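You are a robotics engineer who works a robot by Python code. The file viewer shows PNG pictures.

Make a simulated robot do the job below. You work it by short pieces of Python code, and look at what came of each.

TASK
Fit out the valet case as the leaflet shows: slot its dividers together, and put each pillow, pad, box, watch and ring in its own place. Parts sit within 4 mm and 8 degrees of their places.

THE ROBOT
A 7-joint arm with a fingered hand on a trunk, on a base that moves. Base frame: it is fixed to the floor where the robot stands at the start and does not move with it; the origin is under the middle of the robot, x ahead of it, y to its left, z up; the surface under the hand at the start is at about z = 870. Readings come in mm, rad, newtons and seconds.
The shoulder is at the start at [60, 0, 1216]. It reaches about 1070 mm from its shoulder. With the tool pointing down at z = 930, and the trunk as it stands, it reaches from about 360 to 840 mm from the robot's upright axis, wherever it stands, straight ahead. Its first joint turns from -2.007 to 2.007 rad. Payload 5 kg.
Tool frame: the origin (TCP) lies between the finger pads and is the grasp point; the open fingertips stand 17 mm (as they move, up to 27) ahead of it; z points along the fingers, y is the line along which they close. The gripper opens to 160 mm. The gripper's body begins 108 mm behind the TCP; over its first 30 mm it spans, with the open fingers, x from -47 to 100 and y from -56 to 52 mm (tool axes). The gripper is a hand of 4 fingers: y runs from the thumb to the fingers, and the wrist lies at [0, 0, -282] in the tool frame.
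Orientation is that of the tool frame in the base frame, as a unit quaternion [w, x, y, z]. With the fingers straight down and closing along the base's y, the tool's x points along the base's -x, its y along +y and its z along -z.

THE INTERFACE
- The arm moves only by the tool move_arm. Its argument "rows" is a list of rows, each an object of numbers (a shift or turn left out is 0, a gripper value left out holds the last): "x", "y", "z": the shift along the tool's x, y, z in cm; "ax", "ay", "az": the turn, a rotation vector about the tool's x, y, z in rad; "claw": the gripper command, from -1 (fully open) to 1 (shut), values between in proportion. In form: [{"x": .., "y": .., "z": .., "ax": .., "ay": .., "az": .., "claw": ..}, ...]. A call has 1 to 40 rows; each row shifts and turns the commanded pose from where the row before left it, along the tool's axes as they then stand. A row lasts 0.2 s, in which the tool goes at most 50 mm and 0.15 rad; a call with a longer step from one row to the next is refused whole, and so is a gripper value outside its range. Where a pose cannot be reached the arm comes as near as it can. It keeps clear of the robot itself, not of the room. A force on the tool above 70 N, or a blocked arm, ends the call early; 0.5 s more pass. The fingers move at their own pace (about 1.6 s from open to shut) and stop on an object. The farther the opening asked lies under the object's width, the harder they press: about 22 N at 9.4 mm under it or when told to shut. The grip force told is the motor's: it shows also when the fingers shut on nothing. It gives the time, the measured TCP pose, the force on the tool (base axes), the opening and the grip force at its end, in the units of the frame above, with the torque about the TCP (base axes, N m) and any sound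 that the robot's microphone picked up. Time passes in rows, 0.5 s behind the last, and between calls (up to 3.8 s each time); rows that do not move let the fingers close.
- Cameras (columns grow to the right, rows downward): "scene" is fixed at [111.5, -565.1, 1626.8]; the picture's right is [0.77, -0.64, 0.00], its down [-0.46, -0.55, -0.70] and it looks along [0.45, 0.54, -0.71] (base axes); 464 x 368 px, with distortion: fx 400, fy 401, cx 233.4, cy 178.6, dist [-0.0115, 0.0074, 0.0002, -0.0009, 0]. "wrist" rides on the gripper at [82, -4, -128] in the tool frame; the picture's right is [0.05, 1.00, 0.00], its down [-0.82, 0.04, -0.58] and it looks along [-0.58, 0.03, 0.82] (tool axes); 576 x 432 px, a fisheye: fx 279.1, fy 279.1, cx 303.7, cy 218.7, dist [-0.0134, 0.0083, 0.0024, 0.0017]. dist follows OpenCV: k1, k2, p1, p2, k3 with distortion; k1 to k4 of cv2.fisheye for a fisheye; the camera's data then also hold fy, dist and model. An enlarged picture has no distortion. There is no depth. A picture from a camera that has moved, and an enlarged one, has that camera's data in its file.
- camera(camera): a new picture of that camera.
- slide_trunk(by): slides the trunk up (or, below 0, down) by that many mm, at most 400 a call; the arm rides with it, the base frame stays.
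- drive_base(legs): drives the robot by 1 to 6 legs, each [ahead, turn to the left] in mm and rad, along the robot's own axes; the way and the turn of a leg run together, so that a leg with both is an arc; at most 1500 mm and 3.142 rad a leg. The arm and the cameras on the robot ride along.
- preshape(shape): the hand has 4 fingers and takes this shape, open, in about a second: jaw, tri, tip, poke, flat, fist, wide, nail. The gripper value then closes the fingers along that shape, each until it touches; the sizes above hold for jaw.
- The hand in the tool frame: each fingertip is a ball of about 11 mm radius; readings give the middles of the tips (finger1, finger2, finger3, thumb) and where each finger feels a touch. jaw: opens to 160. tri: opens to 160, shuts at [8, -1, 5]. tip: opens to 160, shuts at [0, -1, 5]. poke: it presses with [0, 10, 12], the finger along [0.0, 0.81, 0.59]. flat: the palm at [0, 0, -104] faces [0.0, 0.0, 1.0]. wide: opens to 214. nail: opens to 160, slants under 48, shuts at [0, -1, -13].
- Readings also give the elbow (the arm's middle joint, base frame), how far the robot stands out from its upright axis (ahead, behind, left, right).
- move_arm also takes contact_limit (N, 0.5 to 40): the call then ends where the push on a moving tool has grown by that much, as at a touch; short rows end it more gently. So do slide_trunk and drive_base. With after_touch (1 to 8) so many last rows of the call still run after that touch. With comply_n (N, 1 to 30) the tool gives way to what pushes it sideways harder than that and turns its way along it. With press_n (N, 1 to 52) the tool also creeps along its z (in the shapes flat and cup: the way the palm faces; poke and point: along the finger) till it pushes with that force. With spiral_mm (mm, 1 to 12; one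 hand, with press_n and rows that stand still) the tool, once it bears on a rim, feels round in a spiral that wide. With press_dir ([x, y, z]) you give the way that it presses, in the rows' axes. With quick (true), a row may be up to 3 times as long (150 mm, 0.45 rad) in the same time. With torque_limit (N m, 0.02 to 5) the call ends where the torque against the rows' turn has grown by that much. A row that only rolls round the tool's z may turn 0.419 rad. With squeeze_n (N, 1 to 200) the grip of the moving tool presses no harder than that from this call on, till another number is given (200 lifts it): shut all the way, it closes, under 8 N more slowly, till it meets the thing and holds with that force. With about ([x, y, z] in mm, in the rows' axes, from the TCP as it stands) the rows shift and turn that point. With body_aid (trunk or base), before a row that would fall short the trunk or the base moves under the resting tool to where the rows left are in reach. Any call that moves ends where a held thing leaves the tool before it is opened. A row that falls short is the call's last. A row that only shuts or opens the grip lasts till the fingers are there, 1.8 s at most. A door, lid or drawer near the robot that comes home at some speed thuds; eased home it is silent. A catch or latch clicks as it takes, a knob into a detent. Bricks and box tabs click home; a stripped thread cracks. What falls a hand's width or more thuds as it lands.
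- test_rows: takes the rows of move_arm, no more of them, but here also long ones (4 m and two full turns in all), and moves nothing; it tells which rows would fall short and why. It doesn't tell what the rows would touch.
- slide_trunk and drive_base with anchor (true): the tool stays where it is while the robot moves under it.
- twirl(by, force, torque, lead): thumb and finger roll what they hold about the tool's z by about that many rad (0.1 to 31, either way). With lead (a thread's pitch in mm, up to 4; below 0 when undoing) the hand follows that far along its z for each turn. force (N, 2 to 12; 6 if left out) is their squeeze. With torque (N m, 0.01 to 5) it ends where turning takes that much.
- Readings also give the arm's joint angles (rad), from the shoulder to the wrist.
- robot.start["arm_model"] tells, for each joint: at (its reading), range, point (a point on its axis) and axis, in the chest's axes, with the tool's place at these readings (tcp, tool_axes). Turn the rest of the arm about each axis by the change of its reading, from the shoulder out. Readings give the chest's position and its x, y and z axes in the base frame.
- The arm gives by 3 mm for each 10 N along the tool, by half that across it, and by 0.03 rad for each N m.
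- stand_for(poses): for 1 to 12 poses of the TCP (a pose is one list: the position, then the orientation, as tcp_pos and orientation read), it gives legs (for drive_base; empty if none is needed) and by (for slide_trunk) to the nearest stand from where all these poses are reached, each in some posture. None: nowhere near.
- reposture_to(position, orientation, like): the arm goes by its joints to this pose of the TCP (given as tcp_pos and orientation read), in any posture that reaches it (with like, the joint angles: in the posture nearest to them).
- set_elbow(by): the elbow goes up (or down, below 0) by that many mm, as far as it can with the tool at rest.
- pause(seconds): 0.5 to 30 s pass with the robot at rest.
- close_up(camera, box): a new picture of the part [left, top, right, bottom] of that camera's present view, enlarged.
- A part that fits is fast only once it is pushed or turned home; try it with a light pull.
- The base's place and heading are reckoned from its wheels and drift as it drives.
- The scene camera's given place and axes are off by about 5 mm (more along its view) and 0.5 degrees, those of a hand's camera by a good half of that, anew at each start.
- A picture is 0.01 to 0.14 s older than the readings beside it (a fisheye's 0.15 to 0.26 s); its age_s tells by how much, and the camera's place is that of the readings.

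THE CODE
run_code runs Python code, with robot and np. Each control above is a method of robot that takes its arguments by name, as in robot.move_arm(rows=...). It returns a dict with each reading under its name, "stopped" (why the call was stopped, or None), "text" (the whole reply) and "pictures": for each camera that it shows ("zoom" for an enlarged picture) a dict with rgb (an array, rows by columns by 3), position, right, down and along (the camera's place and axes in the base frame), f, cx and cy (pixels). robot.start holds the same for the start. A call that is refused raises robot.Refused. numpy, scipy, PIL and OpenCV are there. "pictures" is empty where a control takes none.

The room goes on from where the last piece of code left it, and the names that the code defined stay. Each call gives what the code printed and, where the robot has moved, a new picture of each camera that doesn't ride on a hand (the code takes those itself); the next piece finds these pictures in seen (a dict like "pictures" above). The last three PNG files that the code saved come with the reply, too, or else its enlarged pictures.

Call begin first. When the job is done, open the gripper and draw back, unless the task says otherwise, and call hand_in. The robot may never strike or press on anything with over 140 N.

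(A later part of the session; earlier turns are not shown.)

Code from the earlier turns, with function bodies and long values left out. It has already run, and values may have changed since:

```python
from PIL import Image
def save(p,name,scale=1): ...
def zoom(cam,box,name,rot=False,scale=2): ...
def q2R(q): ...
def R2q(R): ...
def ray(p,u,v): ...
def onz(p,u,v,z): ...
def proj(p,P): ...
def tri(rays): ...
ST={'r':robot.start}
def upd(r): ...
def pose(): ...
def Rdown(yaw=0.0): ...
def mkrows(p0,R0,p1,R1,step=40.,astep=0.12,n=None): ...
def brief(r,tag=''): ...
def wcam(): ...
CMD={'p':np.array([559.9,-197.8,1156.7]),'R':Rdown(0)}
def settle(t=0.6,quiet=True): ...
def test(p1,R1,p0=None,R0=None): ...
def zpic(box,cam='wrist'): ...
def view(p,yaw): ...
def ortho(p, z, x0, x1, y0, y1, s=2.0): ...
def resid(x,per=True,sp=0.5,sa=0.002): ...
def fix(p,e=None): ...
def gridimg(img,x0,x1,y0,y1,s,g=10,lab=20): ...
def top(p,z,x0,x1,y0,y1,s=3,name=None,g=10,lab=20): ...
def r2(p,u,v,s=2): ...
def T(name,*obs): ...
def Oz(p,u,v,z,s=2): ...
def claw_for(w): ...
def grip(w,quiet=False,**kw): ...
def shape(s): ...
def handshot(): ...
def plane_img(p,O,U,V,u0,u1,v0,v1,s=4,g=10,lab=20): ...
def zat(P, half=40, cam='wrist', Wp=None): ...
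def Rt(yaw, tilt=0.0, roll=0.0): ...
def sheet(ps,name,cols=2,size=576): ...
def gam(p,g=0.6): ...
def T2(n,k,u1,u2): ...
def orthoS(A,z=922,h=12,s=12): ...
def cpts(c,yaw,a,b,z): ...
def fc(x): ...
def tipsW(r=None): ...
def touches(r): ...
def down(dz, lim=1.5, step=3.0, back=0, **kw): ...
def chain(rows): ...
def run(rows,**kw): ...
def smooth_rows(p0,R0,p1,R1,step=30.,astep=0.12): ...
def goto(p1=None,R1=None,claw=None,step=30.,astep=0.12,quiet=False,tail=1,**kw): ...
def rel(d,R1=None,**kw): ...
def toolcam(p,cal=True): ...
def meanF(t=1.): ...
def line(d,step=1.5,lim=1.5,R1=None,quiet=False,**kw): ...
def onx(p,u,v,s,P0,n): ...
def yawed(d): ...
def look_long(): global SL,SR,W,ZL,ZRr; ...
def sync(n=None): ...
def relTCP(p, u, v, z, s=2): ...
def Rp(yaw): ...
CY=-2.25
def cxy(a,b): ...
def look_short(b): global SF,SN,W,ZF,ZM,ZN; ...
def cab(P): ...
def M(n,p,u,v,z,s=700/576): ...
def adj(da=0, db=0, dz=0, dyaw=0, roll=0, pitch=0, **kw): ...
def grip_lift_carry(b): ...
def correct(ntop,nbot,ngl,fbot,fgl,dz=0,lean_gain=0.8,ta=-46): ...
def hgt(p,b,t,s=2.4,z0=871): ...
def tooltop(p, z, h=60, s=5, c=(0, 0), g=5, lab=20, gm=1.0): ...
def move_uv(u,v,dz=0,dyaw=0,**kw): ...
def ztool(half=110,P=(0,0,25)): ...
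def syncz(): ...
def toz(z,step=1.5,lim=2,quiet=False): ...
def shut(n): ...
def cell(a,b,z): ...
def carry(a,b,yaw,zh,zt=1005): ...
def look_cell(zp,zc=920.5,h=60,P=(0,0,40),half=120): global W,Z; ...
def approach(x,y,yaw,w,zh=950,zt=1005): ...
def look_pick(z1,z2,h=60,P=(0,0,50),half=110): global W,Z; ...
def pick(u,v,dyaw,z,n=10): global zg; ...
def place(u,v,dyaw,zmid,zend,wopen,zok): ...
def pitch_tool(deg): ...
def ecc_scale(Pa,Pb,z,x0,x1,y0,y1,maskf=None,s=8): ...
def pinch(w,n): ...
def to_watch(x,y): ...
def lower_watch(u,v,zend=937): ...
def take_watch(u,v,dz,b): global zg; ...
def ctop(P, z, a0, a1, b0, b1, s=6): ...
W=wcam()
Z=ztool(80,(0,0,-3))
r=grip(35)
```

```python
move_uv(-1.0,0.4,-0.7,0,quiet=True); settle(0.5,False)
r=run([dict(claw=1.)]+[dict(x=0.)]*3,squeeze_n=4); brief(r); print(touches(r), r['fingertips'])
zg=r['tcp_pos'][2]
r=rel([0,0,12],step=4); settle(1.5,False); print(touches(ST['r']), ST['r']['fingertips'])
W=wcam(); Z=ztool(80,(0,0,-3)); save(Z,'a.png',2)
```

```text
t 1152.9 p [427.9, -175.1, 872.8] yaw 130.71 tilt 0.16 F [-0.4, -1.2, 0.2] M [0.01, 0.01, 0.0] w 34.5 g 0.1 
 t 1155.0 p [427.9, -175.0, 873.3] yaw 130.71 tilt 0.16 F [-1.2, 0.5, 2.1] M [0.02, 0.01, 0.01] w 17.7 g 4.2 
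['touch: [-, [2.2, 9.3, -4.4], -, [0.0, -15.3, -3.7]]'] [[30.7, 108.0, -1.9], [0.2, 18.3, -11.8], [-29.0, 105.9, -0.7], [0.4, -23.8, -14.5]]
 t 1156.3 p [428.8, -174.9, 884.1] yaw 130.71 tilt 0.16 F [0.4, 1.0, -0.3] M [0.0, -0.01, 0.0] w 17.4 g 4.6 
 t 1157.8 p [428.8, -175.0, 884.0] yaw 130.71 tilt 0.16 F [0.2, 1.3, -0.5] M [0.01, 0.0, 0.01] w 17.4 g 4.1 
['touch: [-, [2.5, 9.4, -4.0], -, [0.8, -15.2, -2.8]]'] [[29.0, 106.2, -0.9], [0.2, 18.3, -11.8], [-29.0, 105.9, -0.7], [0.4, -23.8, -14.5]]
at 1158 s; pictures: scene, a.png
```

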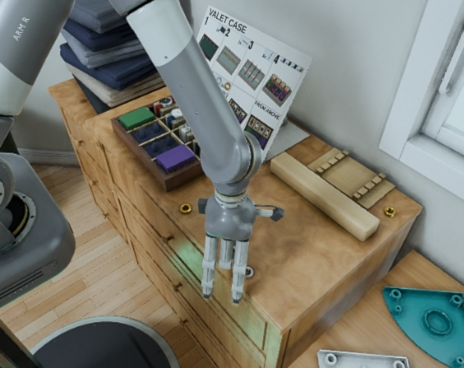

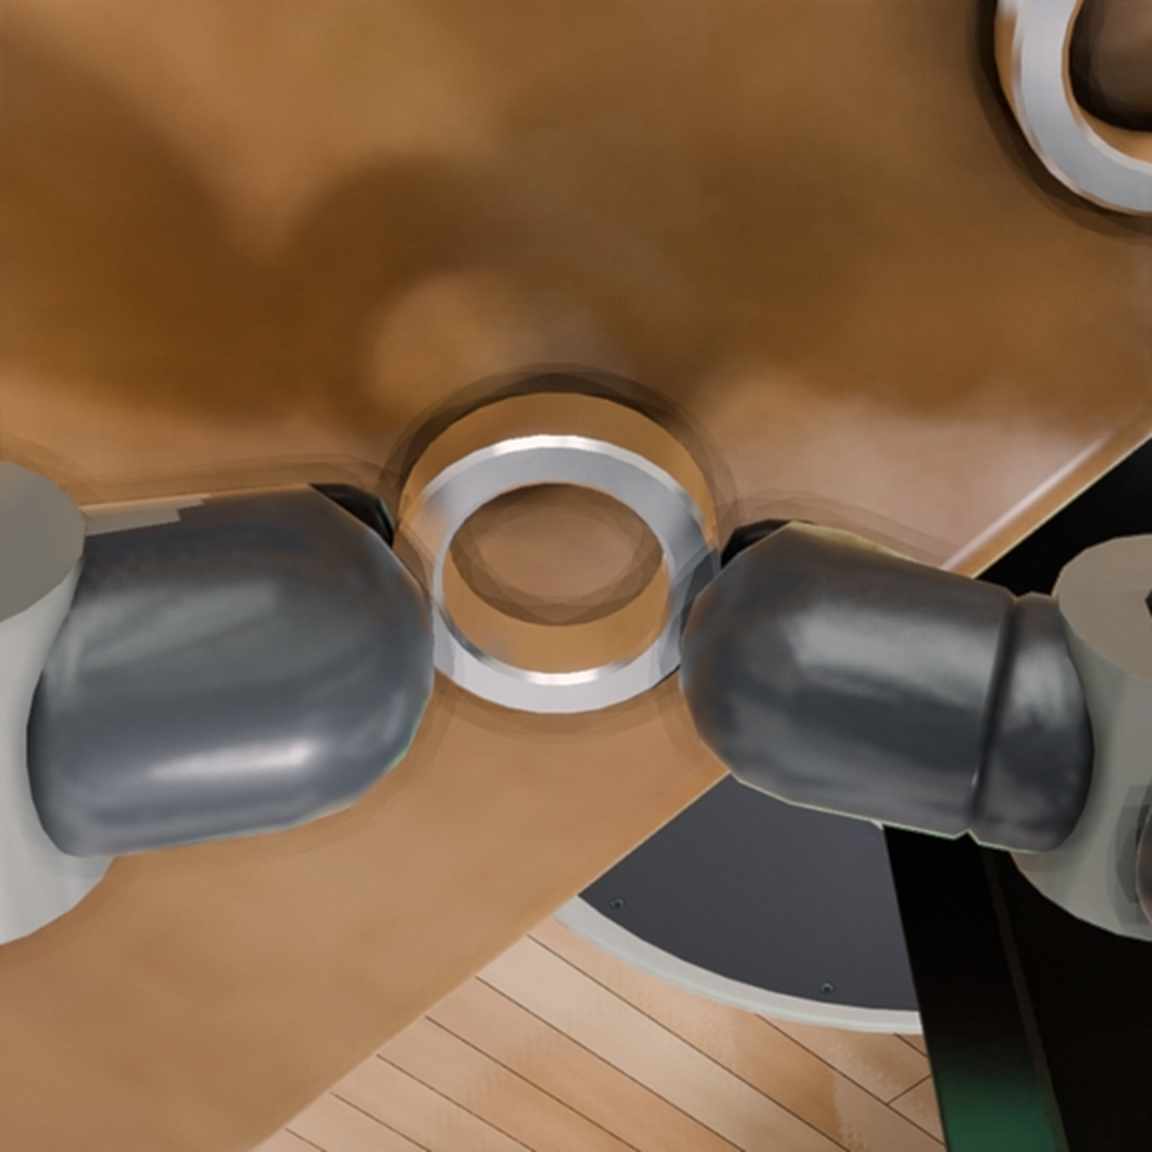

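```python
def ringview(name='a.png',z2=938,h=30,P=(0,0,5),half=80):
    global W,Z
    W=wcam(); Z=ztool(half,P); zt=ST['r']['tcp_pos'][2]
    Image.fromarray(np.hstack([tooltop(Z,zt+4,h,10,gm=.7),tooltop(Z,z2,h,10,gm=.6)])).save(name)
ringview('b.png',870)
settle(5,False); print(touches(ST['r']))
assert ST['r']['width']>16.5
goto([470,-150,900],step=10,quiet=True)
goto([480,-100,975],step=15,quiet=True)
goto(cell(-70.1,-35.6,975),Rdown(-230+CY),step=20,quiet=True); r=settle(0.6); CMD['p']=np.array(r['tcp_pos'])
goto(cell(-70.1,-35.6,958),step=8,contact_limit=2,quiet=True); settle(0.8,False); print(touches(ST['r']))
ringview('a.png',938,P=(0,0,10))
```

```text
t 1162.8 p [428.8, -175.0, 884.0] yaw 130.71 tilt 0.16 F [-0.3, 0.2, -0.2] M [0.0, 0.01, -0.01] w 17.4 g 3.9 
['touch: [-, [2.3, 10.4, -3.7], -, [1.1, -15.6, -3.8]]']
 t 1174.7 p [465.6, 189.8, 959.3] yaw 128.56 tilt 0.26 F [0.3, -0.7, -0.6] M [-0.02, -0.01, 0.01] w 17.4 g 3.9 
['touch: [-, [3.4, 9.8, -2.5], -, [1.1, -14.9, -2.5]]']
at 1175 s; pictures: scene, b.png, a.png
```

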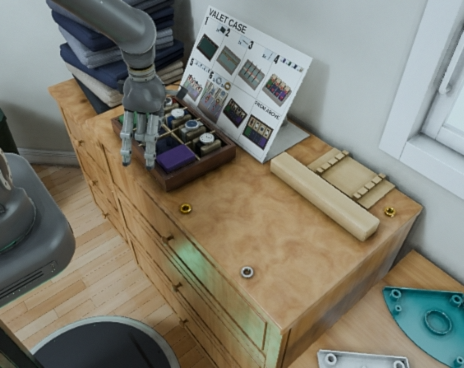

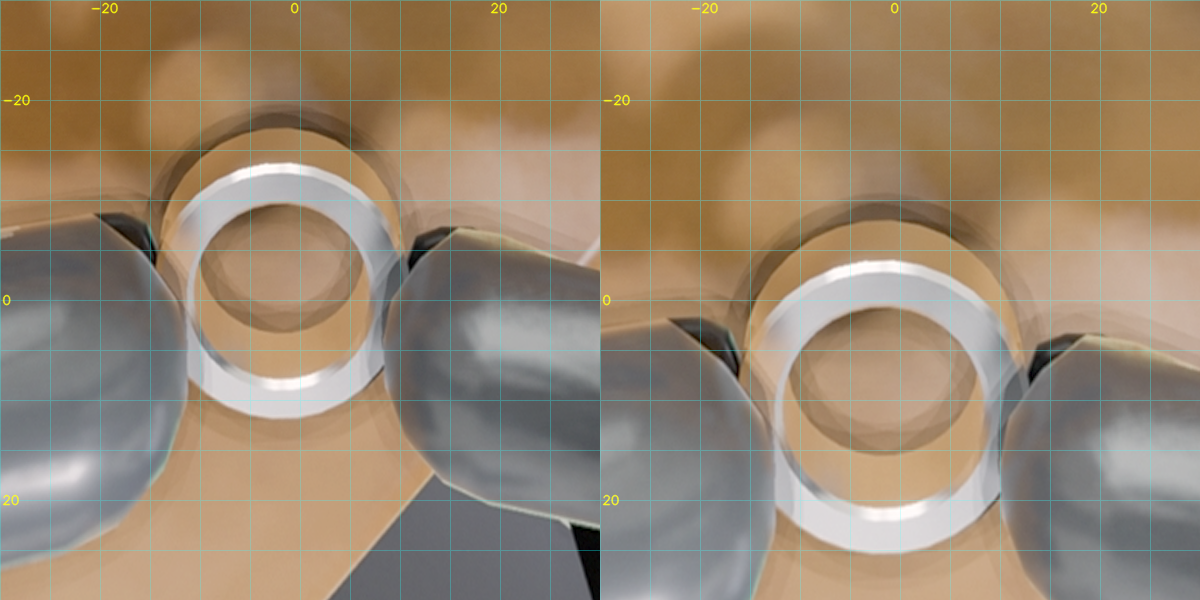

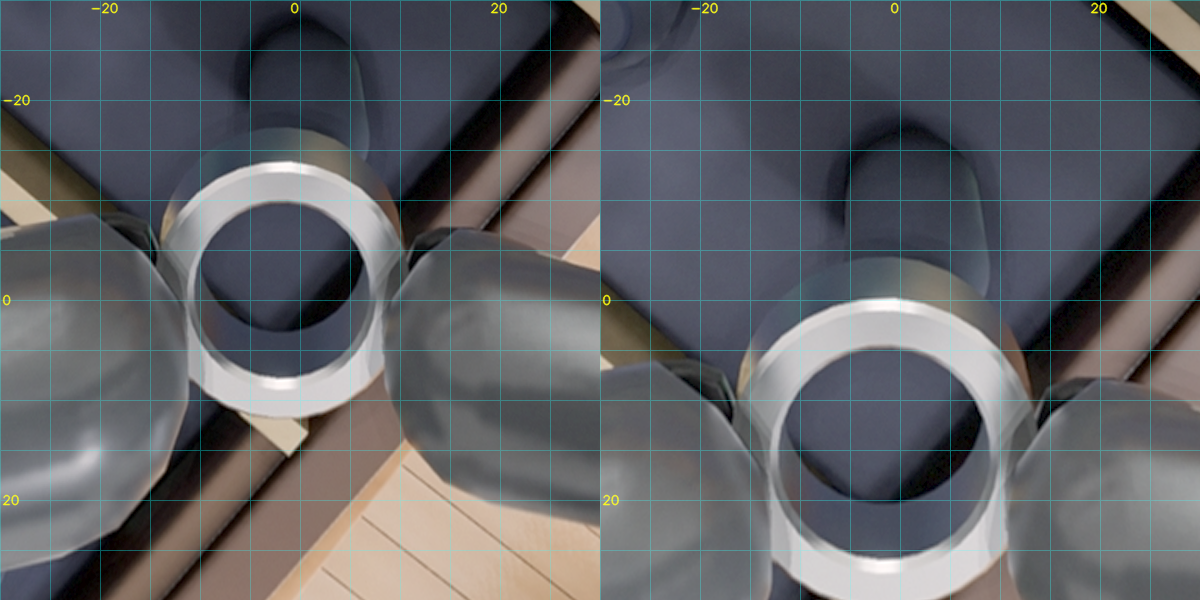

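```python
move_uv(3.5,2.2,12,0,quiet=True); settle(0.6,False)
ringview('a.png',938,P=(0,0,15))
```

```text
t 1176.7 p [462.6, 189.2, 970.5] yaw 128.56 tilt 0.26 F [0.2, 0.2, 0.8] M [0.01, -0.02, -0.01] w 17.4 g 3.7
at 1177 s; pictures: scene, a.png
```

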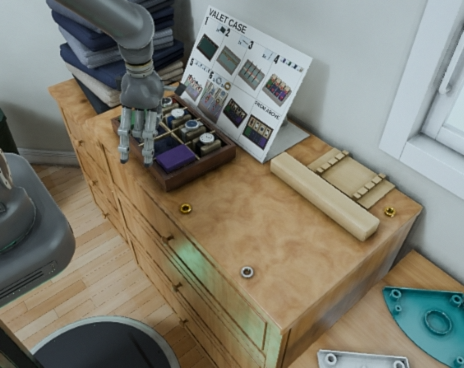

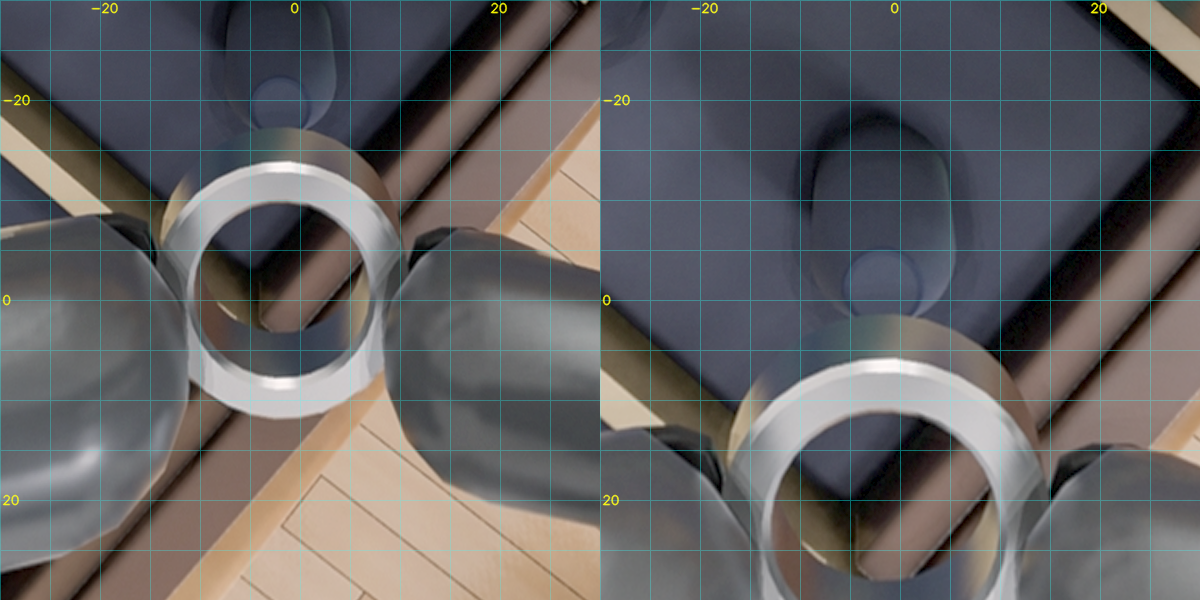

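```python
r=toz(945,2,1.5); settle(0.5,False)
if not r['stopped']:
    r=toz(938,0.7,1.2); settle(0.5,False)
ringview('a.png',938,P=(0,0,0))
```

```text
t 1179.8 p [463.2, 189.3, 945.7] yaw 128.05 tilt 0.00 F [-0.3, -0.3, -0.5] M [-0.04, -0.01, -0.01] w 17.4 g 3.9 
   ['touch: [-, [2.2, 9.4, -2.2], -, [0.1, -15.1, -1.8]]']
 t 1180.3 p [463.0, 189.2, 946.0] yaw 128.05 tilt 0.00 F [0.1, 0.0, 0.1] M [-0.01, 0.0, -0.02] w 17.4 g 3.4 
 t 1182.7 p [461.0, 189.9, 941.4] yaw 127.95 tilt 0.00 F [0.3, -0.5, -0.8] M [-0.02, -0.02, 0.01] w 17.4 g 3.9 
   ['touch: [-, [2.1, 9.8, -3.3], -, [1.0, -15.5, -1.1]]']
 t 1183.2 p [460.9, 189.8, 941.5] yaw 128.05 tilt 0.00 F [-0.4, 0.1, -0.4] M [-0.01, 0.0, -0.02] w 17.4 g 4.3
at 1183 s; pictures: scene, a.png
```

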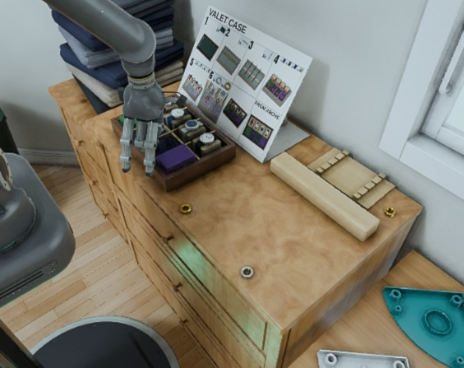

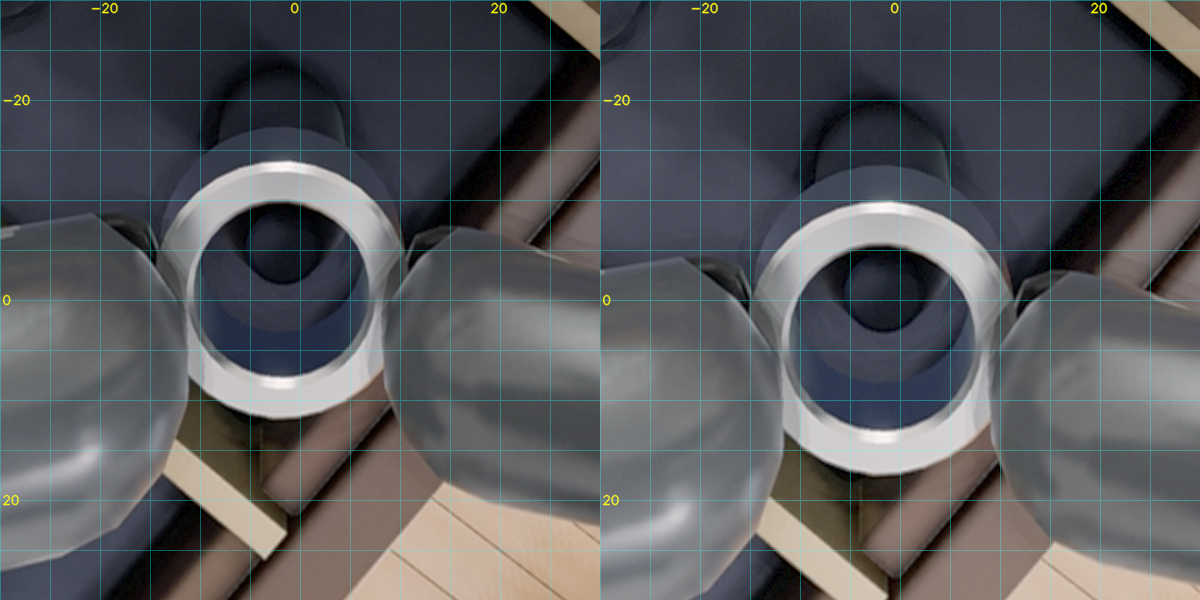

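```python
r=line([0,0,-13],0.6,1.0); settle(0.5,False)
ringview('b.png',938,P=(0,0,0))
if ST['r']['tcp_pos'][2]<936 and ST['r']['width']>16:
    r=grip(27)
    r=line([0,0,35],step=4,lim=3); settle(0.5)
ringview('a.png',921.5,P=(0,0,40))
```

```text
t 1188.0 p [462.0, 189.2, 926.6] yaw 128.05 tilt 0.00 F [-0.3, 0.5, -0.2] M [-0.02, 0.03, -0.01] w 17.4 g 2.9 
   ['touch: [-, [2.9, 10.2, -3.4], -, [1.6, -14.5, -1.2]]']
 t 1188.5 p [461.9, 189.3, 926.6] yaw 128.05 tilt 0.00 F [-0.3, -0.8, 0.4] M [-0.03, -0.04, -0.01] w 15.4 g 2.9
at 1188 s; pictures: scene, b.png, a.png
```

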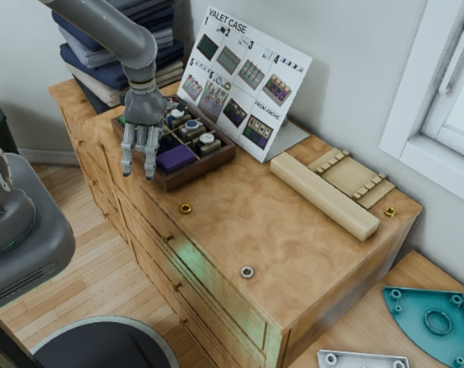

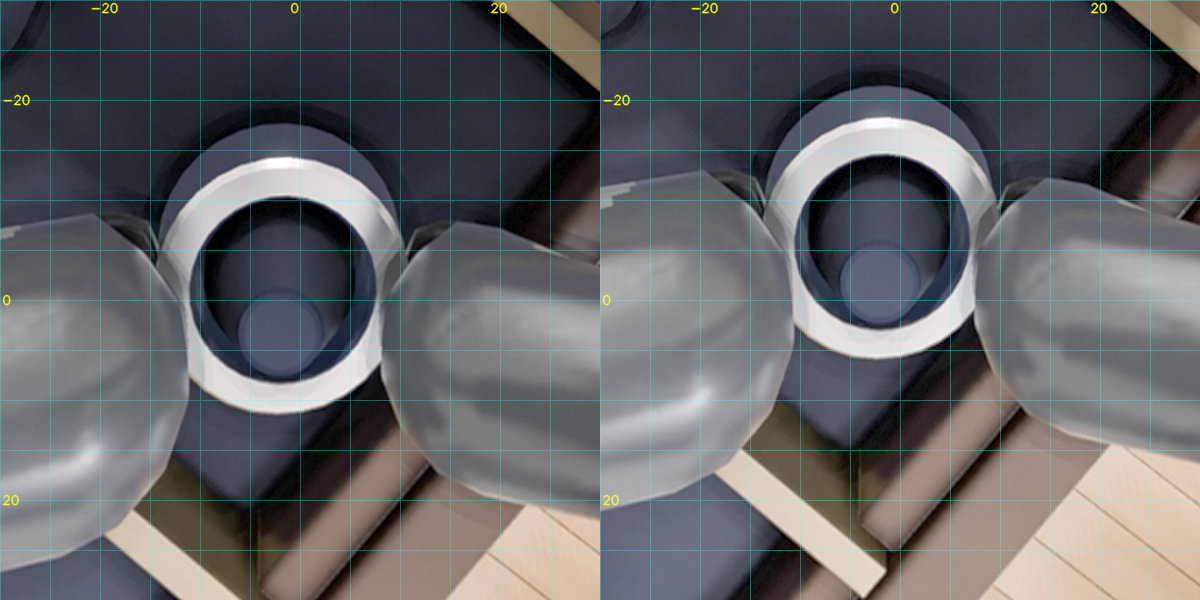

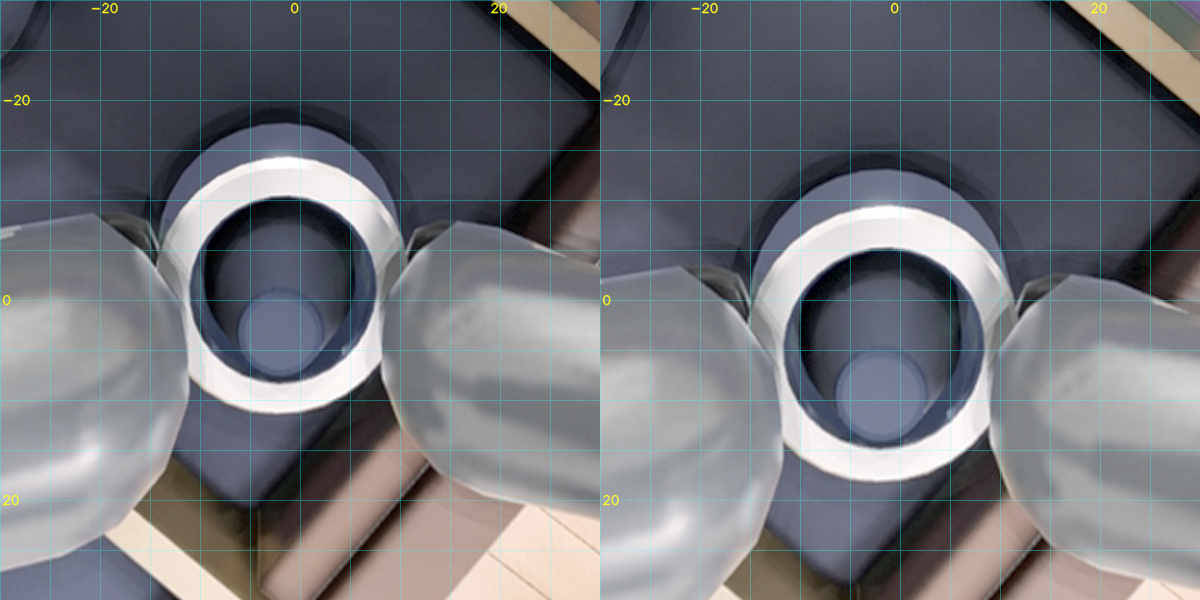

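```python
r=line([0,0,-2.5],0.6,1.0)
r=grip(27)
r=line([0,0,35],step=4,lim=3); settle(0.5)
ringview('a.png',921.5,P=(0,0,40))
```

```text
t 1189.7 p [462.1, 190.4, 924.0] yaw 128.05 tilt 0.00 F [-0.5, 0.1, 0.2] M [-0.01, 0.01, -0.02] w 14.9 g 2.8 
   ['touch: [-, [2.4, 11.5, -1.1], -, [1.1, -14.7, -1.9]]']
 t 1191.0 p [462.1, 190.4, 924.1] yaw 128.05 tilt 0.00 F [-0.1, 0.0, -0.2] M [0.03, -0.02, -0.01] w 27.4 g 0.1 
   tips [[29.4, 125.4, -15.3], [-0.1, 24.1, -11.4], [-30.0, 124.9, -14.7], [0.7, -25.9, -13.1]] []
 t 1193.3 p [461.9, 189.6, 958.3] yaw 128.05 tilt 0.11 F [-0.6, -0.2, -0.8] M [0.03, 0.01, 0.01] w 27.3 g 0.0 
   []
at 1194 s; pictures: scene, a.png
```

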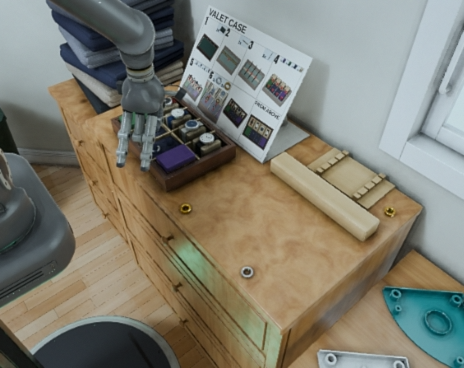

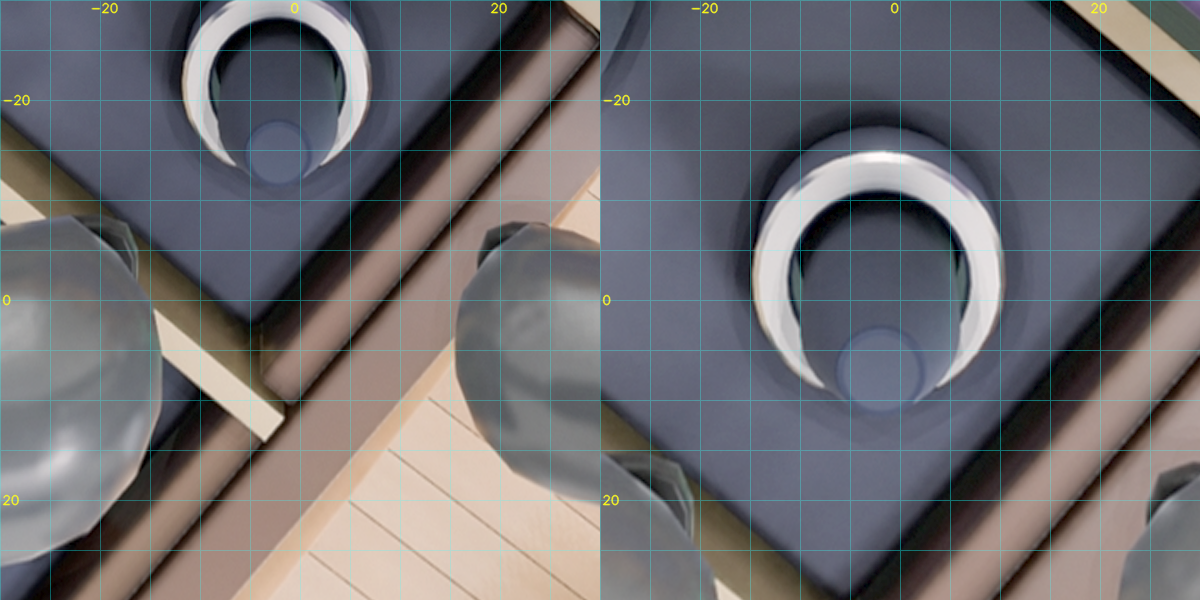

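```python
def to_ring(x,y,yaw):
    approach(x,y,yaw,35,zh=895,zt=985)
    r=toz(877,1.5,2); settle(0.5,False)
    look_pick(877.5,870,h=45,P=(0,0,0),half=100)
to_ring(427,-231,-225)
```

```text
t 1205.3 p [426.3, -230.9, 895.3] yaw 135.59 tilt 0.11 F [0.3, -0.6, 0.5] M [-0.01, 0.0, 0.01] w 33.3 g 0.0 
 t 1208.3 p [425.9, -231.1, 877.2] yaw 135.59 tilt 0.11 F [0.3, -0.1, -0.3] M [0.03, 0.0, 0.01] w 33.3 g 0.0 
   []
 t 1208.8 p [425.9, -231.2, 877.3] yaw 135.59 tilt 0.11 F [-0.6, 0.6, -0.2] M [0.01, 0.03, 0.0] w 33.3 g 0.1
at 1209 s; pictures: scene, a.png
```

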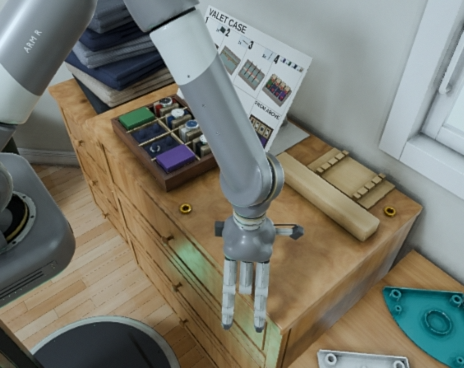

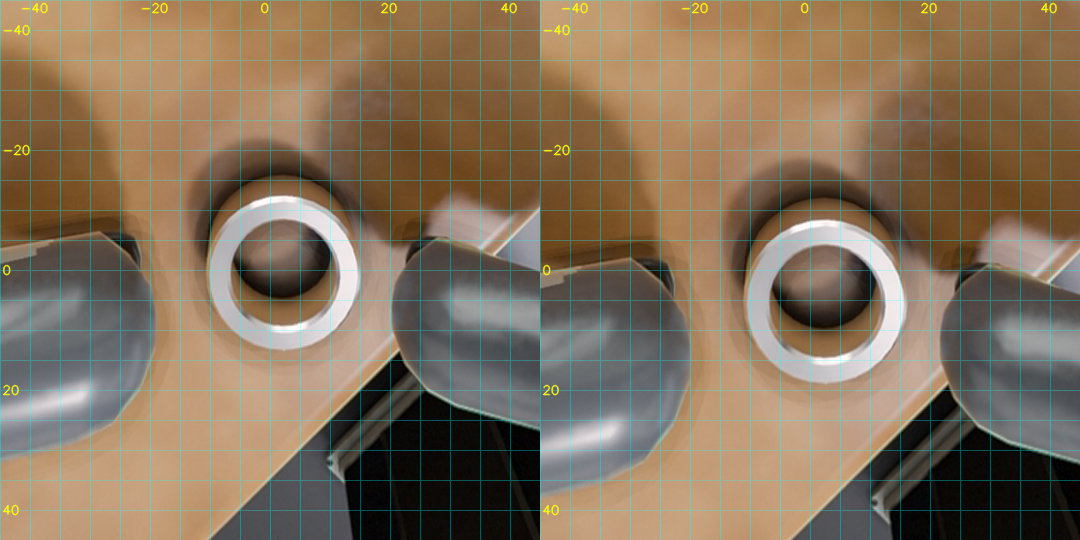

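```python
def take_ring(u,v,zt=872.8):
    move_uv(u,v,zt-ST['r']['tcp_pos'][2],0,quiet=True); r=settle(0.5,False)
    for i in range(2):
        e=zt-r['tcp_pos'][2]
        if abs(e)>0.6: rel([0,0,e*0.8],quiet=True); r=settle(0.5,False)
    r=run([dict(claw=1.)]+[dict(x=0.)]*3,squeeze_n=4); brief(r); print(touches(r), r['fingertips'])
    r=rel([0,0,12],step=4); settle(0.6,False); print(touches(ST['r']))
    ringview('a.png',870)
take_ring(3.2,0.2)
```

```text
t 1210.6 p [423.6, -233.7, 871.0] yaw 135.59 tilt 0.11 F [0.4, -0.2, -0.2] M [0.03, 0.02, 0.03] w 33.3 g 0.0 
 t 1211.6 p [424.6, -232.5, 872.5] yaw 135.59 tilt 0.11 F [-0.3, 0.1, -0.3] M [0.0, -0.01, -0.02] w 33.3 g 0.0 
 t 1213.3 p [424.5, -232.5, 873.0] yaw 135.59 tilt 0.11 F [-0.5, -1.2, 1.5] M [-0.05, 0.0, -0.01] w 16.2 g 4.3 
['touch: [-, [0.9, 10.0, -3.1], -, [0.1, -14.3, -2.4]]'] [[30.2, 109.6, -4.1], [-0.7, 16.8, -11.4], [-29.7, 111.1, -3.9], [0.5, -22.8, -14.0]]
 t 1214.6 p [423.5, -233.1, 885.2] yaw 135.59 tilt 0.11 F [-0.2, -0.5, 0.0] M [0.04, -0.04, -0.03] w 15.5 g 4.4 
 t 1215.2 p [423.6, -233.1, 885.1] yaw 135.59 tilt 0.11 F [-0.6, -0.9, 0.2] M [-0.03, -0.02, -0.01] w 15.5 g 3.6 
['touch: [-, [0.9, 10.0, -2.6], -, [-0.2, -14.3, -1.7]]']
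at 1215 s; pictures: scene, a.png
```

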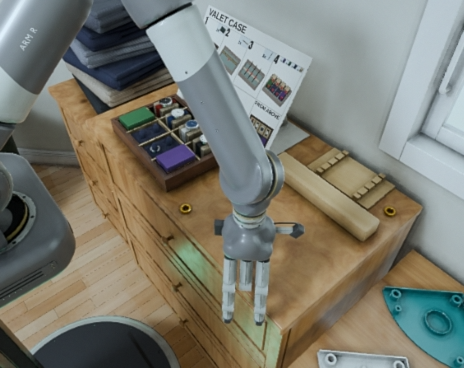

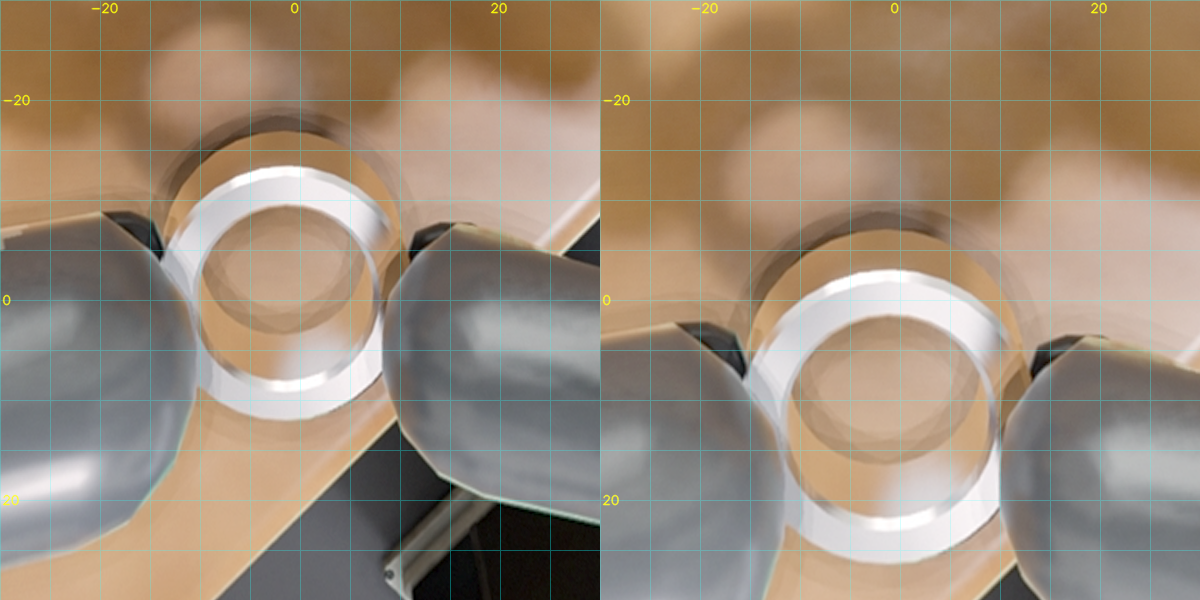

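```python
def carry_ring(a,b,yaw,via=None):
    p=CMD['p'].copy()
    goto([p[0]+(30 if p[0]<500 else 0),p[1],905],step=10,quiet=True,tail=0)
    goto([CMD['p'][0],p[1],985],step=20,quiet=True,tail=0)
    if via is not None: goto(via[0],Rdown(via[1]),step=25,quiet=True,tail=0)
    goto(cell(a,b,985),Rdown(yaw),step=25,quiet=True); r=settle(0.5); CMD['p']=np.array(r['tcp_pos'])
    goto(cell(a,b,970),step=8,contact_limit=2,quiet=True); settle(0.6,False); print(touches(ST['r']))
    ringview('a.png',938,P=(0,0,15))
carry_ring(-28.5,35,-225+CY)
```

```text
t 1226.8 p [509.2, 259.1, 970.2] yaw 133.33 tilt 0.11 F [-0.4, 0.4, -1.2] M [-0.02, 0.0, 0.0] w 15.5 g 4.1 
['touch: [-, [0.3, 10.5, -1.5], -, [1.2, -13.0, -1.9]]']
at 1227 s; pictures: scene, a.png
```

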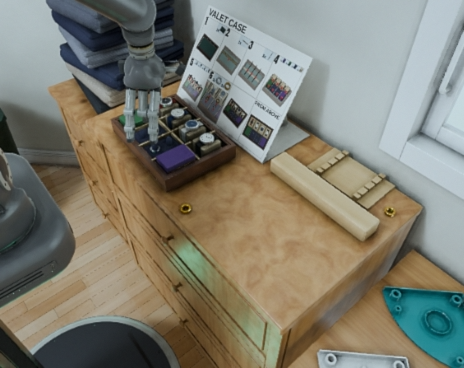

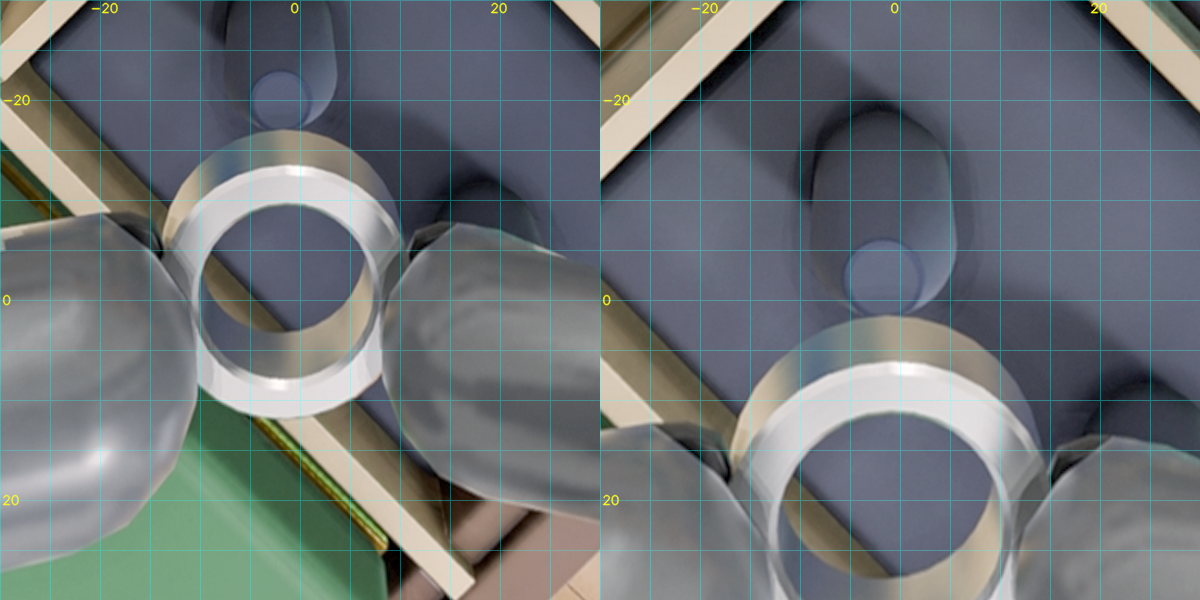

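```python
def lower_ring(u,v,zend):
    move_uv(u,v,-5,0,quiet=True)
    r=line([0,0,945-ST['r']['tcp_pos'][2]],2,1.5)
    if not r['stopped']:
        r=line([0,0,zend-ST['r']['tcp_pos'][2]],0.7,1.1)
    ringview('a.png',938,P=(0,0,0))
lower_ring(-0.5,-1.0,932)
```

```text
t 1230.3 p [509.0, 258.3, 944.6] yaw 133.33 tilt 0.23 F [-0.4, 0.4, -1.0] M [0.0, 0.02, 0.04] w 15.5 g 4.4 
   ['touch: [-, [1.7, 9.8, -2.8], -, [1.5, -14.1, -2.4]]']
 t 1234.5 p [508.1, 258.3, 929.6] yaw 133.33 tilt 0.23 F [0.5, 0.7, 0.1] M [-0.03, -0.01, -0.02] w 15.9 g 3.8 
   ['touch: [-, [1.6, 10.3, -2.0], -, [1.1, -14.8, -2.1]]']
at 1234 s; pictures: scene, a.png
```

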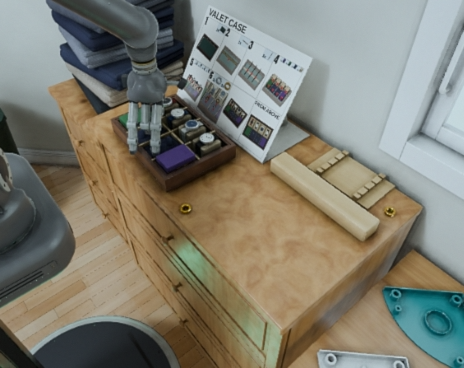

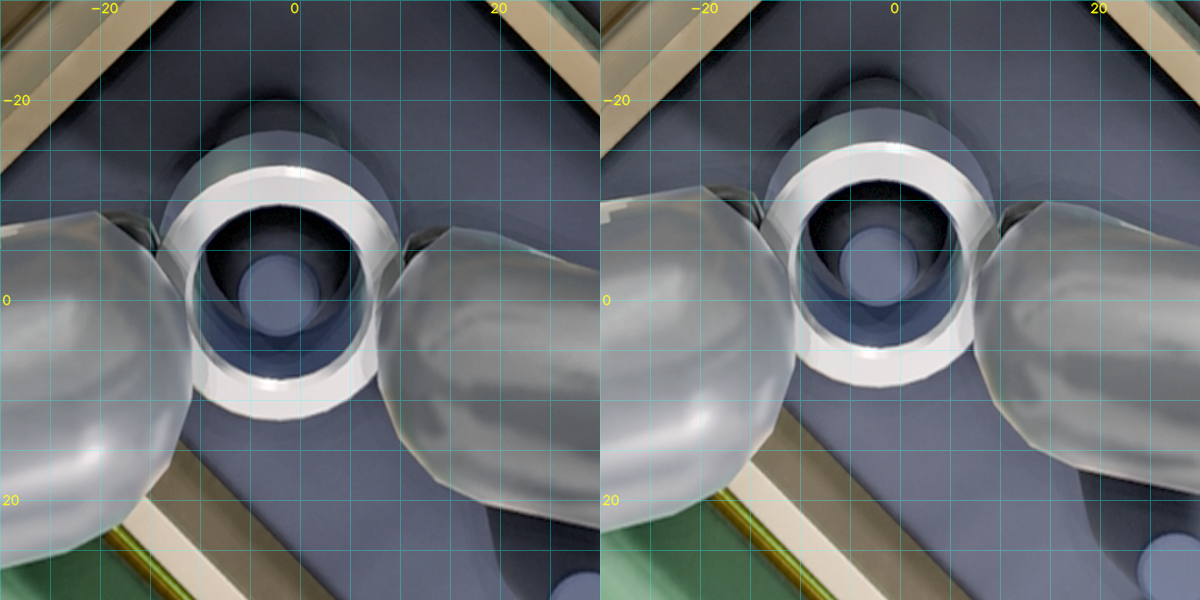

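```python
move_uv(0,-1.0,0.8,0,quiet=True)
r=grip(25)
r=line([0,0,35],step=4,lim=3); settle(0.5)
ringview('b.png',921.5,P=(0,0,40),h=45,half=110)
goto([*CMD['p'][:2],985],step=15,quiet=True)
goto([470,80,985],Rdown(-270),quiet=True)
test([426,-3,875],Rdown(-285))
```

```text
t 1236.5 p [510.0, 258.6, 931.5] yaw 132.97 tilt 0.16 F [1.5, 4.9, 1.0] M [-0.1, 0.1, -0.11] w 24.3 g 0.0 
   tips [[30.3, 120.0, -10.7], [0.2, 23.8, -11.4], [-29.5, 122.3, -12.8], [0.1, -24.6, -14.0]] ['touch: [[36.5, 132.0, -7.1], -, -, -]']
 t 1238.8 p [509.2, 257.4, 967.1] yaw 133.23 tilt 0.26 F [-0.7, 1.2, 0.5] M [0.0, -0.07, -0.03] w 24.3 g 0.1 
   []
every row is in reach
fingertips at the last pose, as now bent (base frame): [[299.0, -2.0, 889.0], [404.0, 2.0, 886.0], [315.0, 56.0, 887.0], [451.0, -10.0, 888.0]]
at 1243 s; pictures: scene, b.png
```

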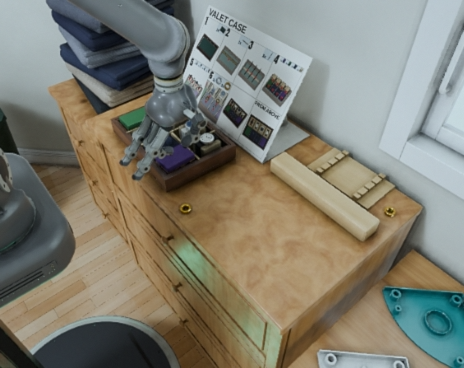

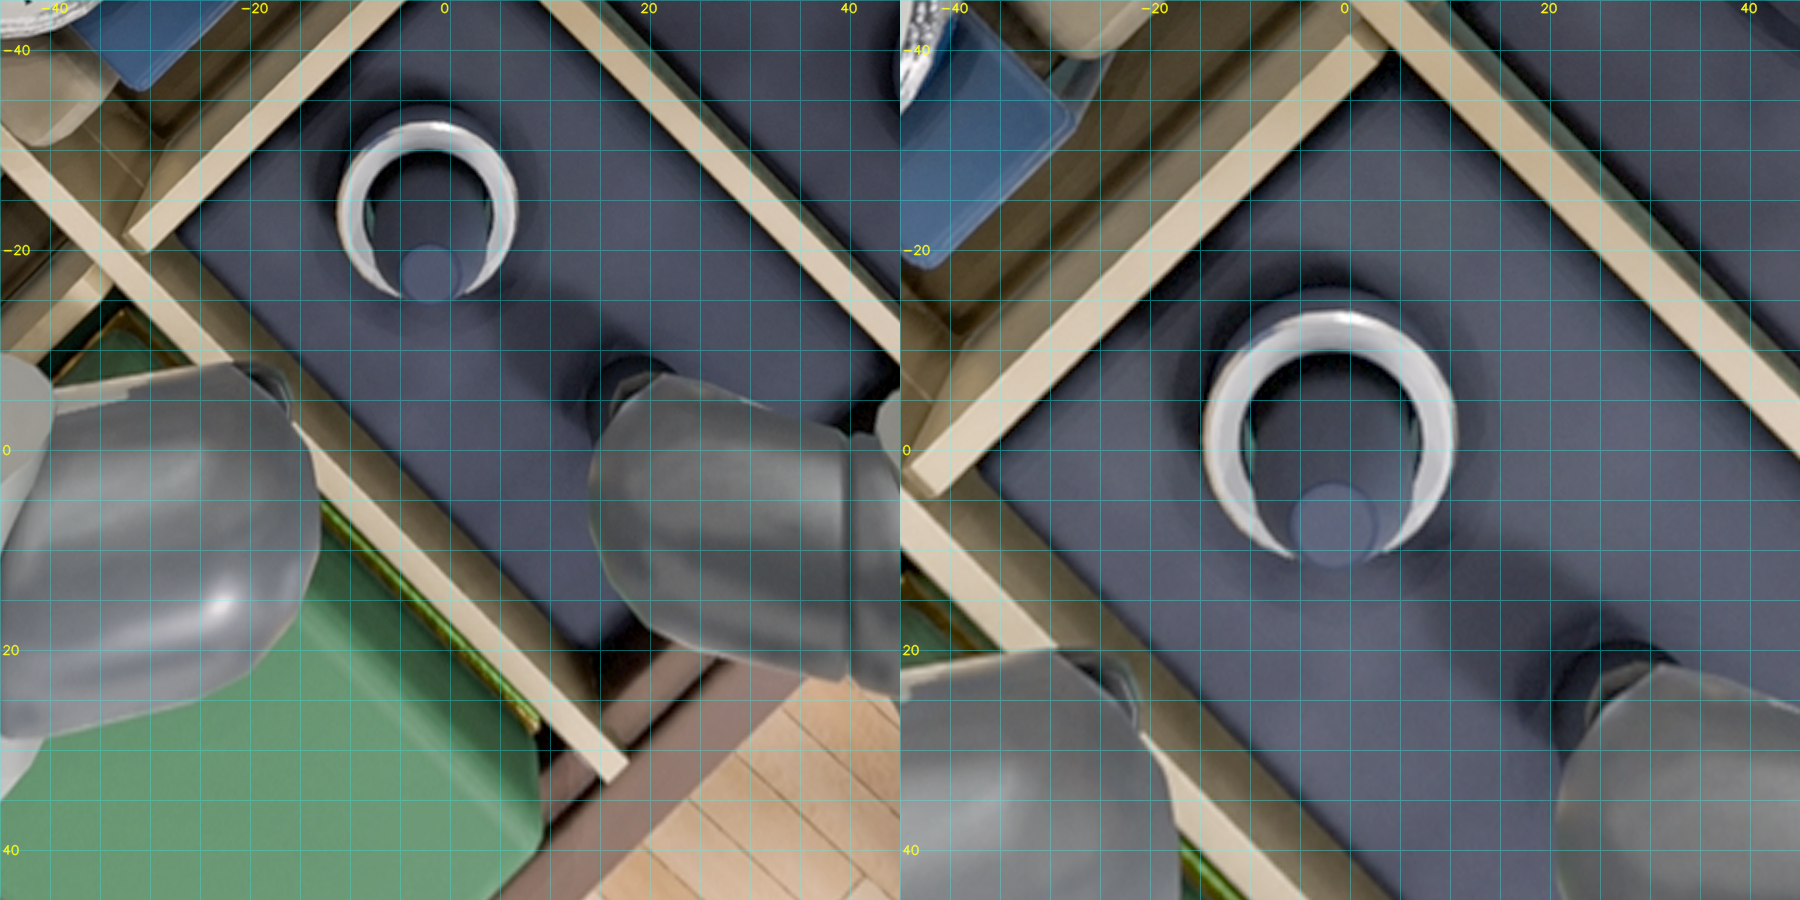

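```python
to_ring(426,-3,-270)
```

```text
t 1250.2 p [424.9, -3.7, 894.2] yaw 90.32 tilt 0.32 F [0.6, 0.6, 0.0] M [-0.05, -0.03, -0.05] w 32.9 g 0.1 
 t 1253.2 p [424.1, -2.9, 876.7] yaw 90.32 tilt 0.32 F [0.4, 0.0, 0.3] M [0.0, -0.01, 0.0] w 32.9 g 0.1 
   []
 t 1253.7 p [424.2, -2.9, 876.8] yaw 90.32 tilt 0.32 F [0.5, 0.1, 0.5] M [0.03, -0.01, 0.04] w 32.9 g 0.0
at 1254 s; pictures: scene, a.png
```

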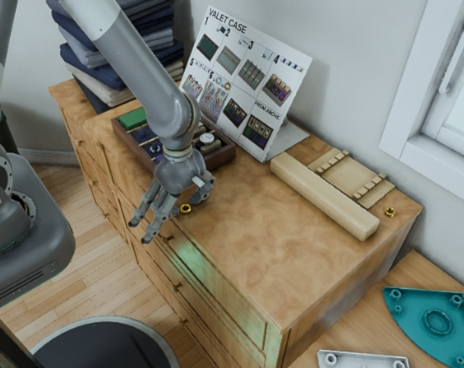

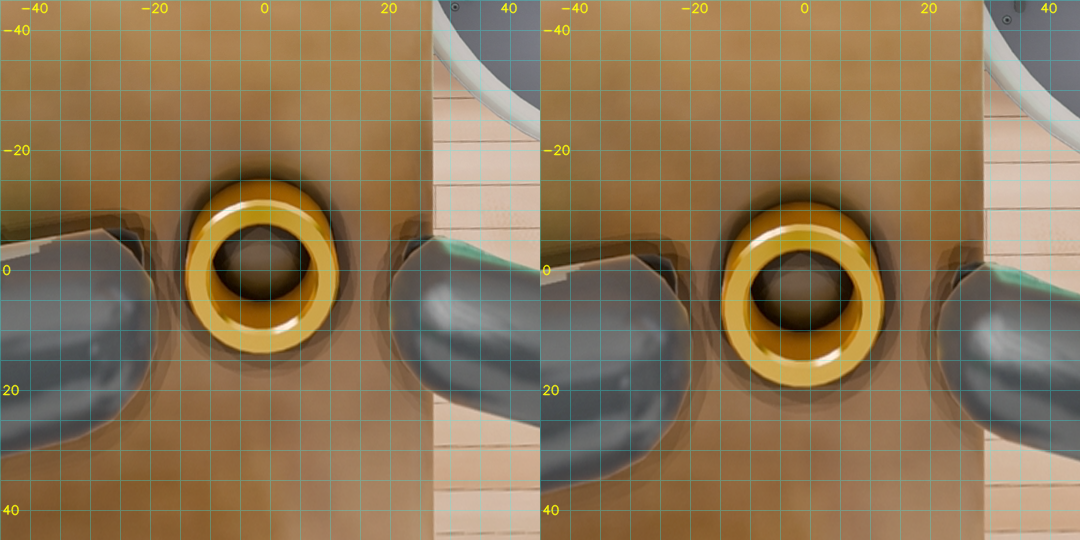

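```python
take_ring(-0.3,0.8)
```

```text
t 1255.1 p [424.6, -2.0, 871.7] yaw 90.32 tilt 0.32 F [0.2, -0.2, 0.2] M [-0.02, -0.02, 0.03] w 32.9 g 0.0 
 t 1256.2 p [425.0, -3.4, 874.0] yaw 90.32 tilt 0.32 F [0.3, -0.3, 0.1] M [0.01, 0.02, -0.02] w 32.9 g 0.1 
 t 1257.2 p [425.7, -2.2, 873.2] yaw 90.32 tilt 0.32 F [-0.1, -0.3, 0.0] M [0.03, -0.04, 0.0] w 32.9 g 0.1 
 t 1259.3 p [425.7, -2.1, 873.6] yaw 90.32 tilt 0.32 F [0.6, -0.1, 0.8] M [0.0, -0.01, -0.01] w 17.1 g 3.8 
['touch: [-, [0.6, 10.4, -3.0], -, [-0.5, -15.2, -2.8]]'] [[29.2, 105.9, -1.5], [-0.6, 17.3, -12.5], [-30.9, 104.9, -1.0], [-0.2, -23.9, -13.6]]
 t 1260.7 p [425.1, -2.0, 884.8] yaw 90.49 tilt 0.26 F [0.7, 0.0, 0.5] M [-0.06, 0.01, -0.01] w 16.7 g 3.9 
 t 1261.3 p [425.2, -2.1, 884.7] yaw 90.32 tilt 0.32 F [0.8, -0.5, -0.5] M [-0.01, 0.0, -0.03] w 16.7 g 3.8 
['touch: [-, [2.9, 10.7, -1.9], -, [-1.1, -15.0, -3.2]]']
at 1261 s; pictures: scene, a.png
```

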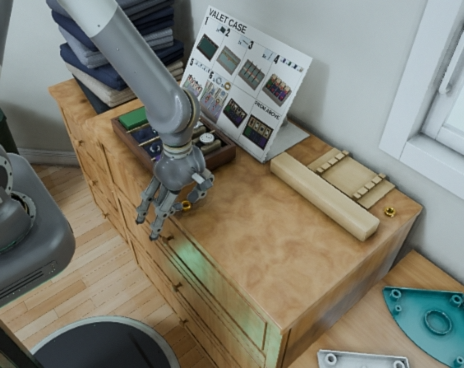

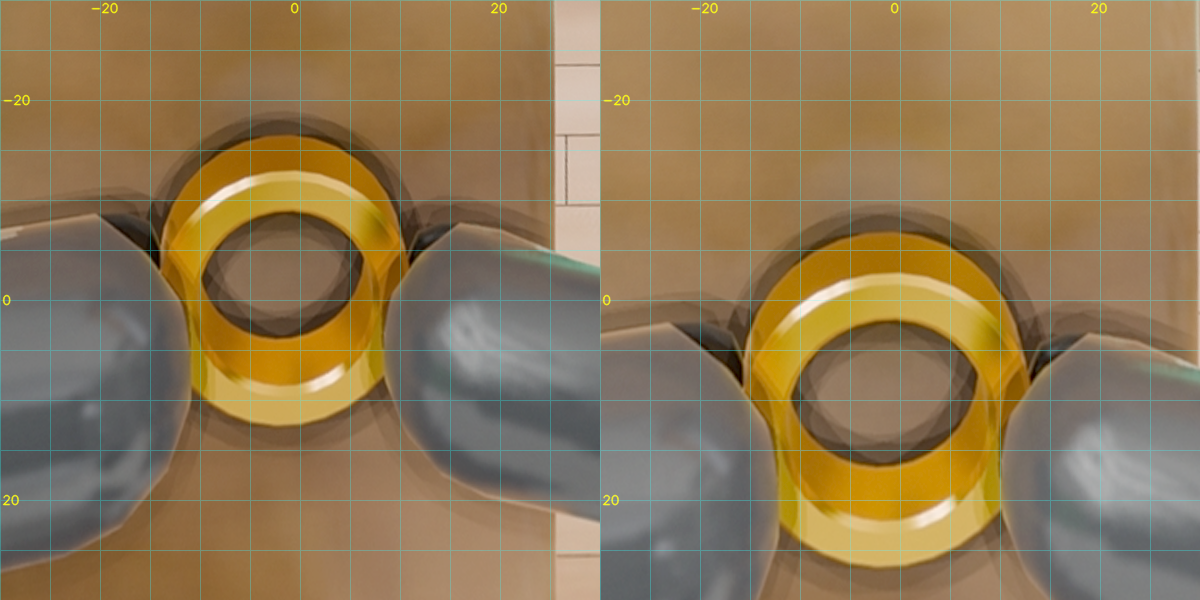

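```python
carry_ring(-72,35.6,-305+CY)
```

```text
t 1270.7 p [465.4, 259.7, 970.5] yaw 53.23 tilt 0.11 F [0.1, -0.4, -0.4] M [0.03, 0.04, 0.02] w 16.7 g 3.4 
['touch: [-, [2.7, 9.9, -2.2], -, [-1.4, -14.4, -1.3]]']
at 1271 s; pictures: scene, a.png
```

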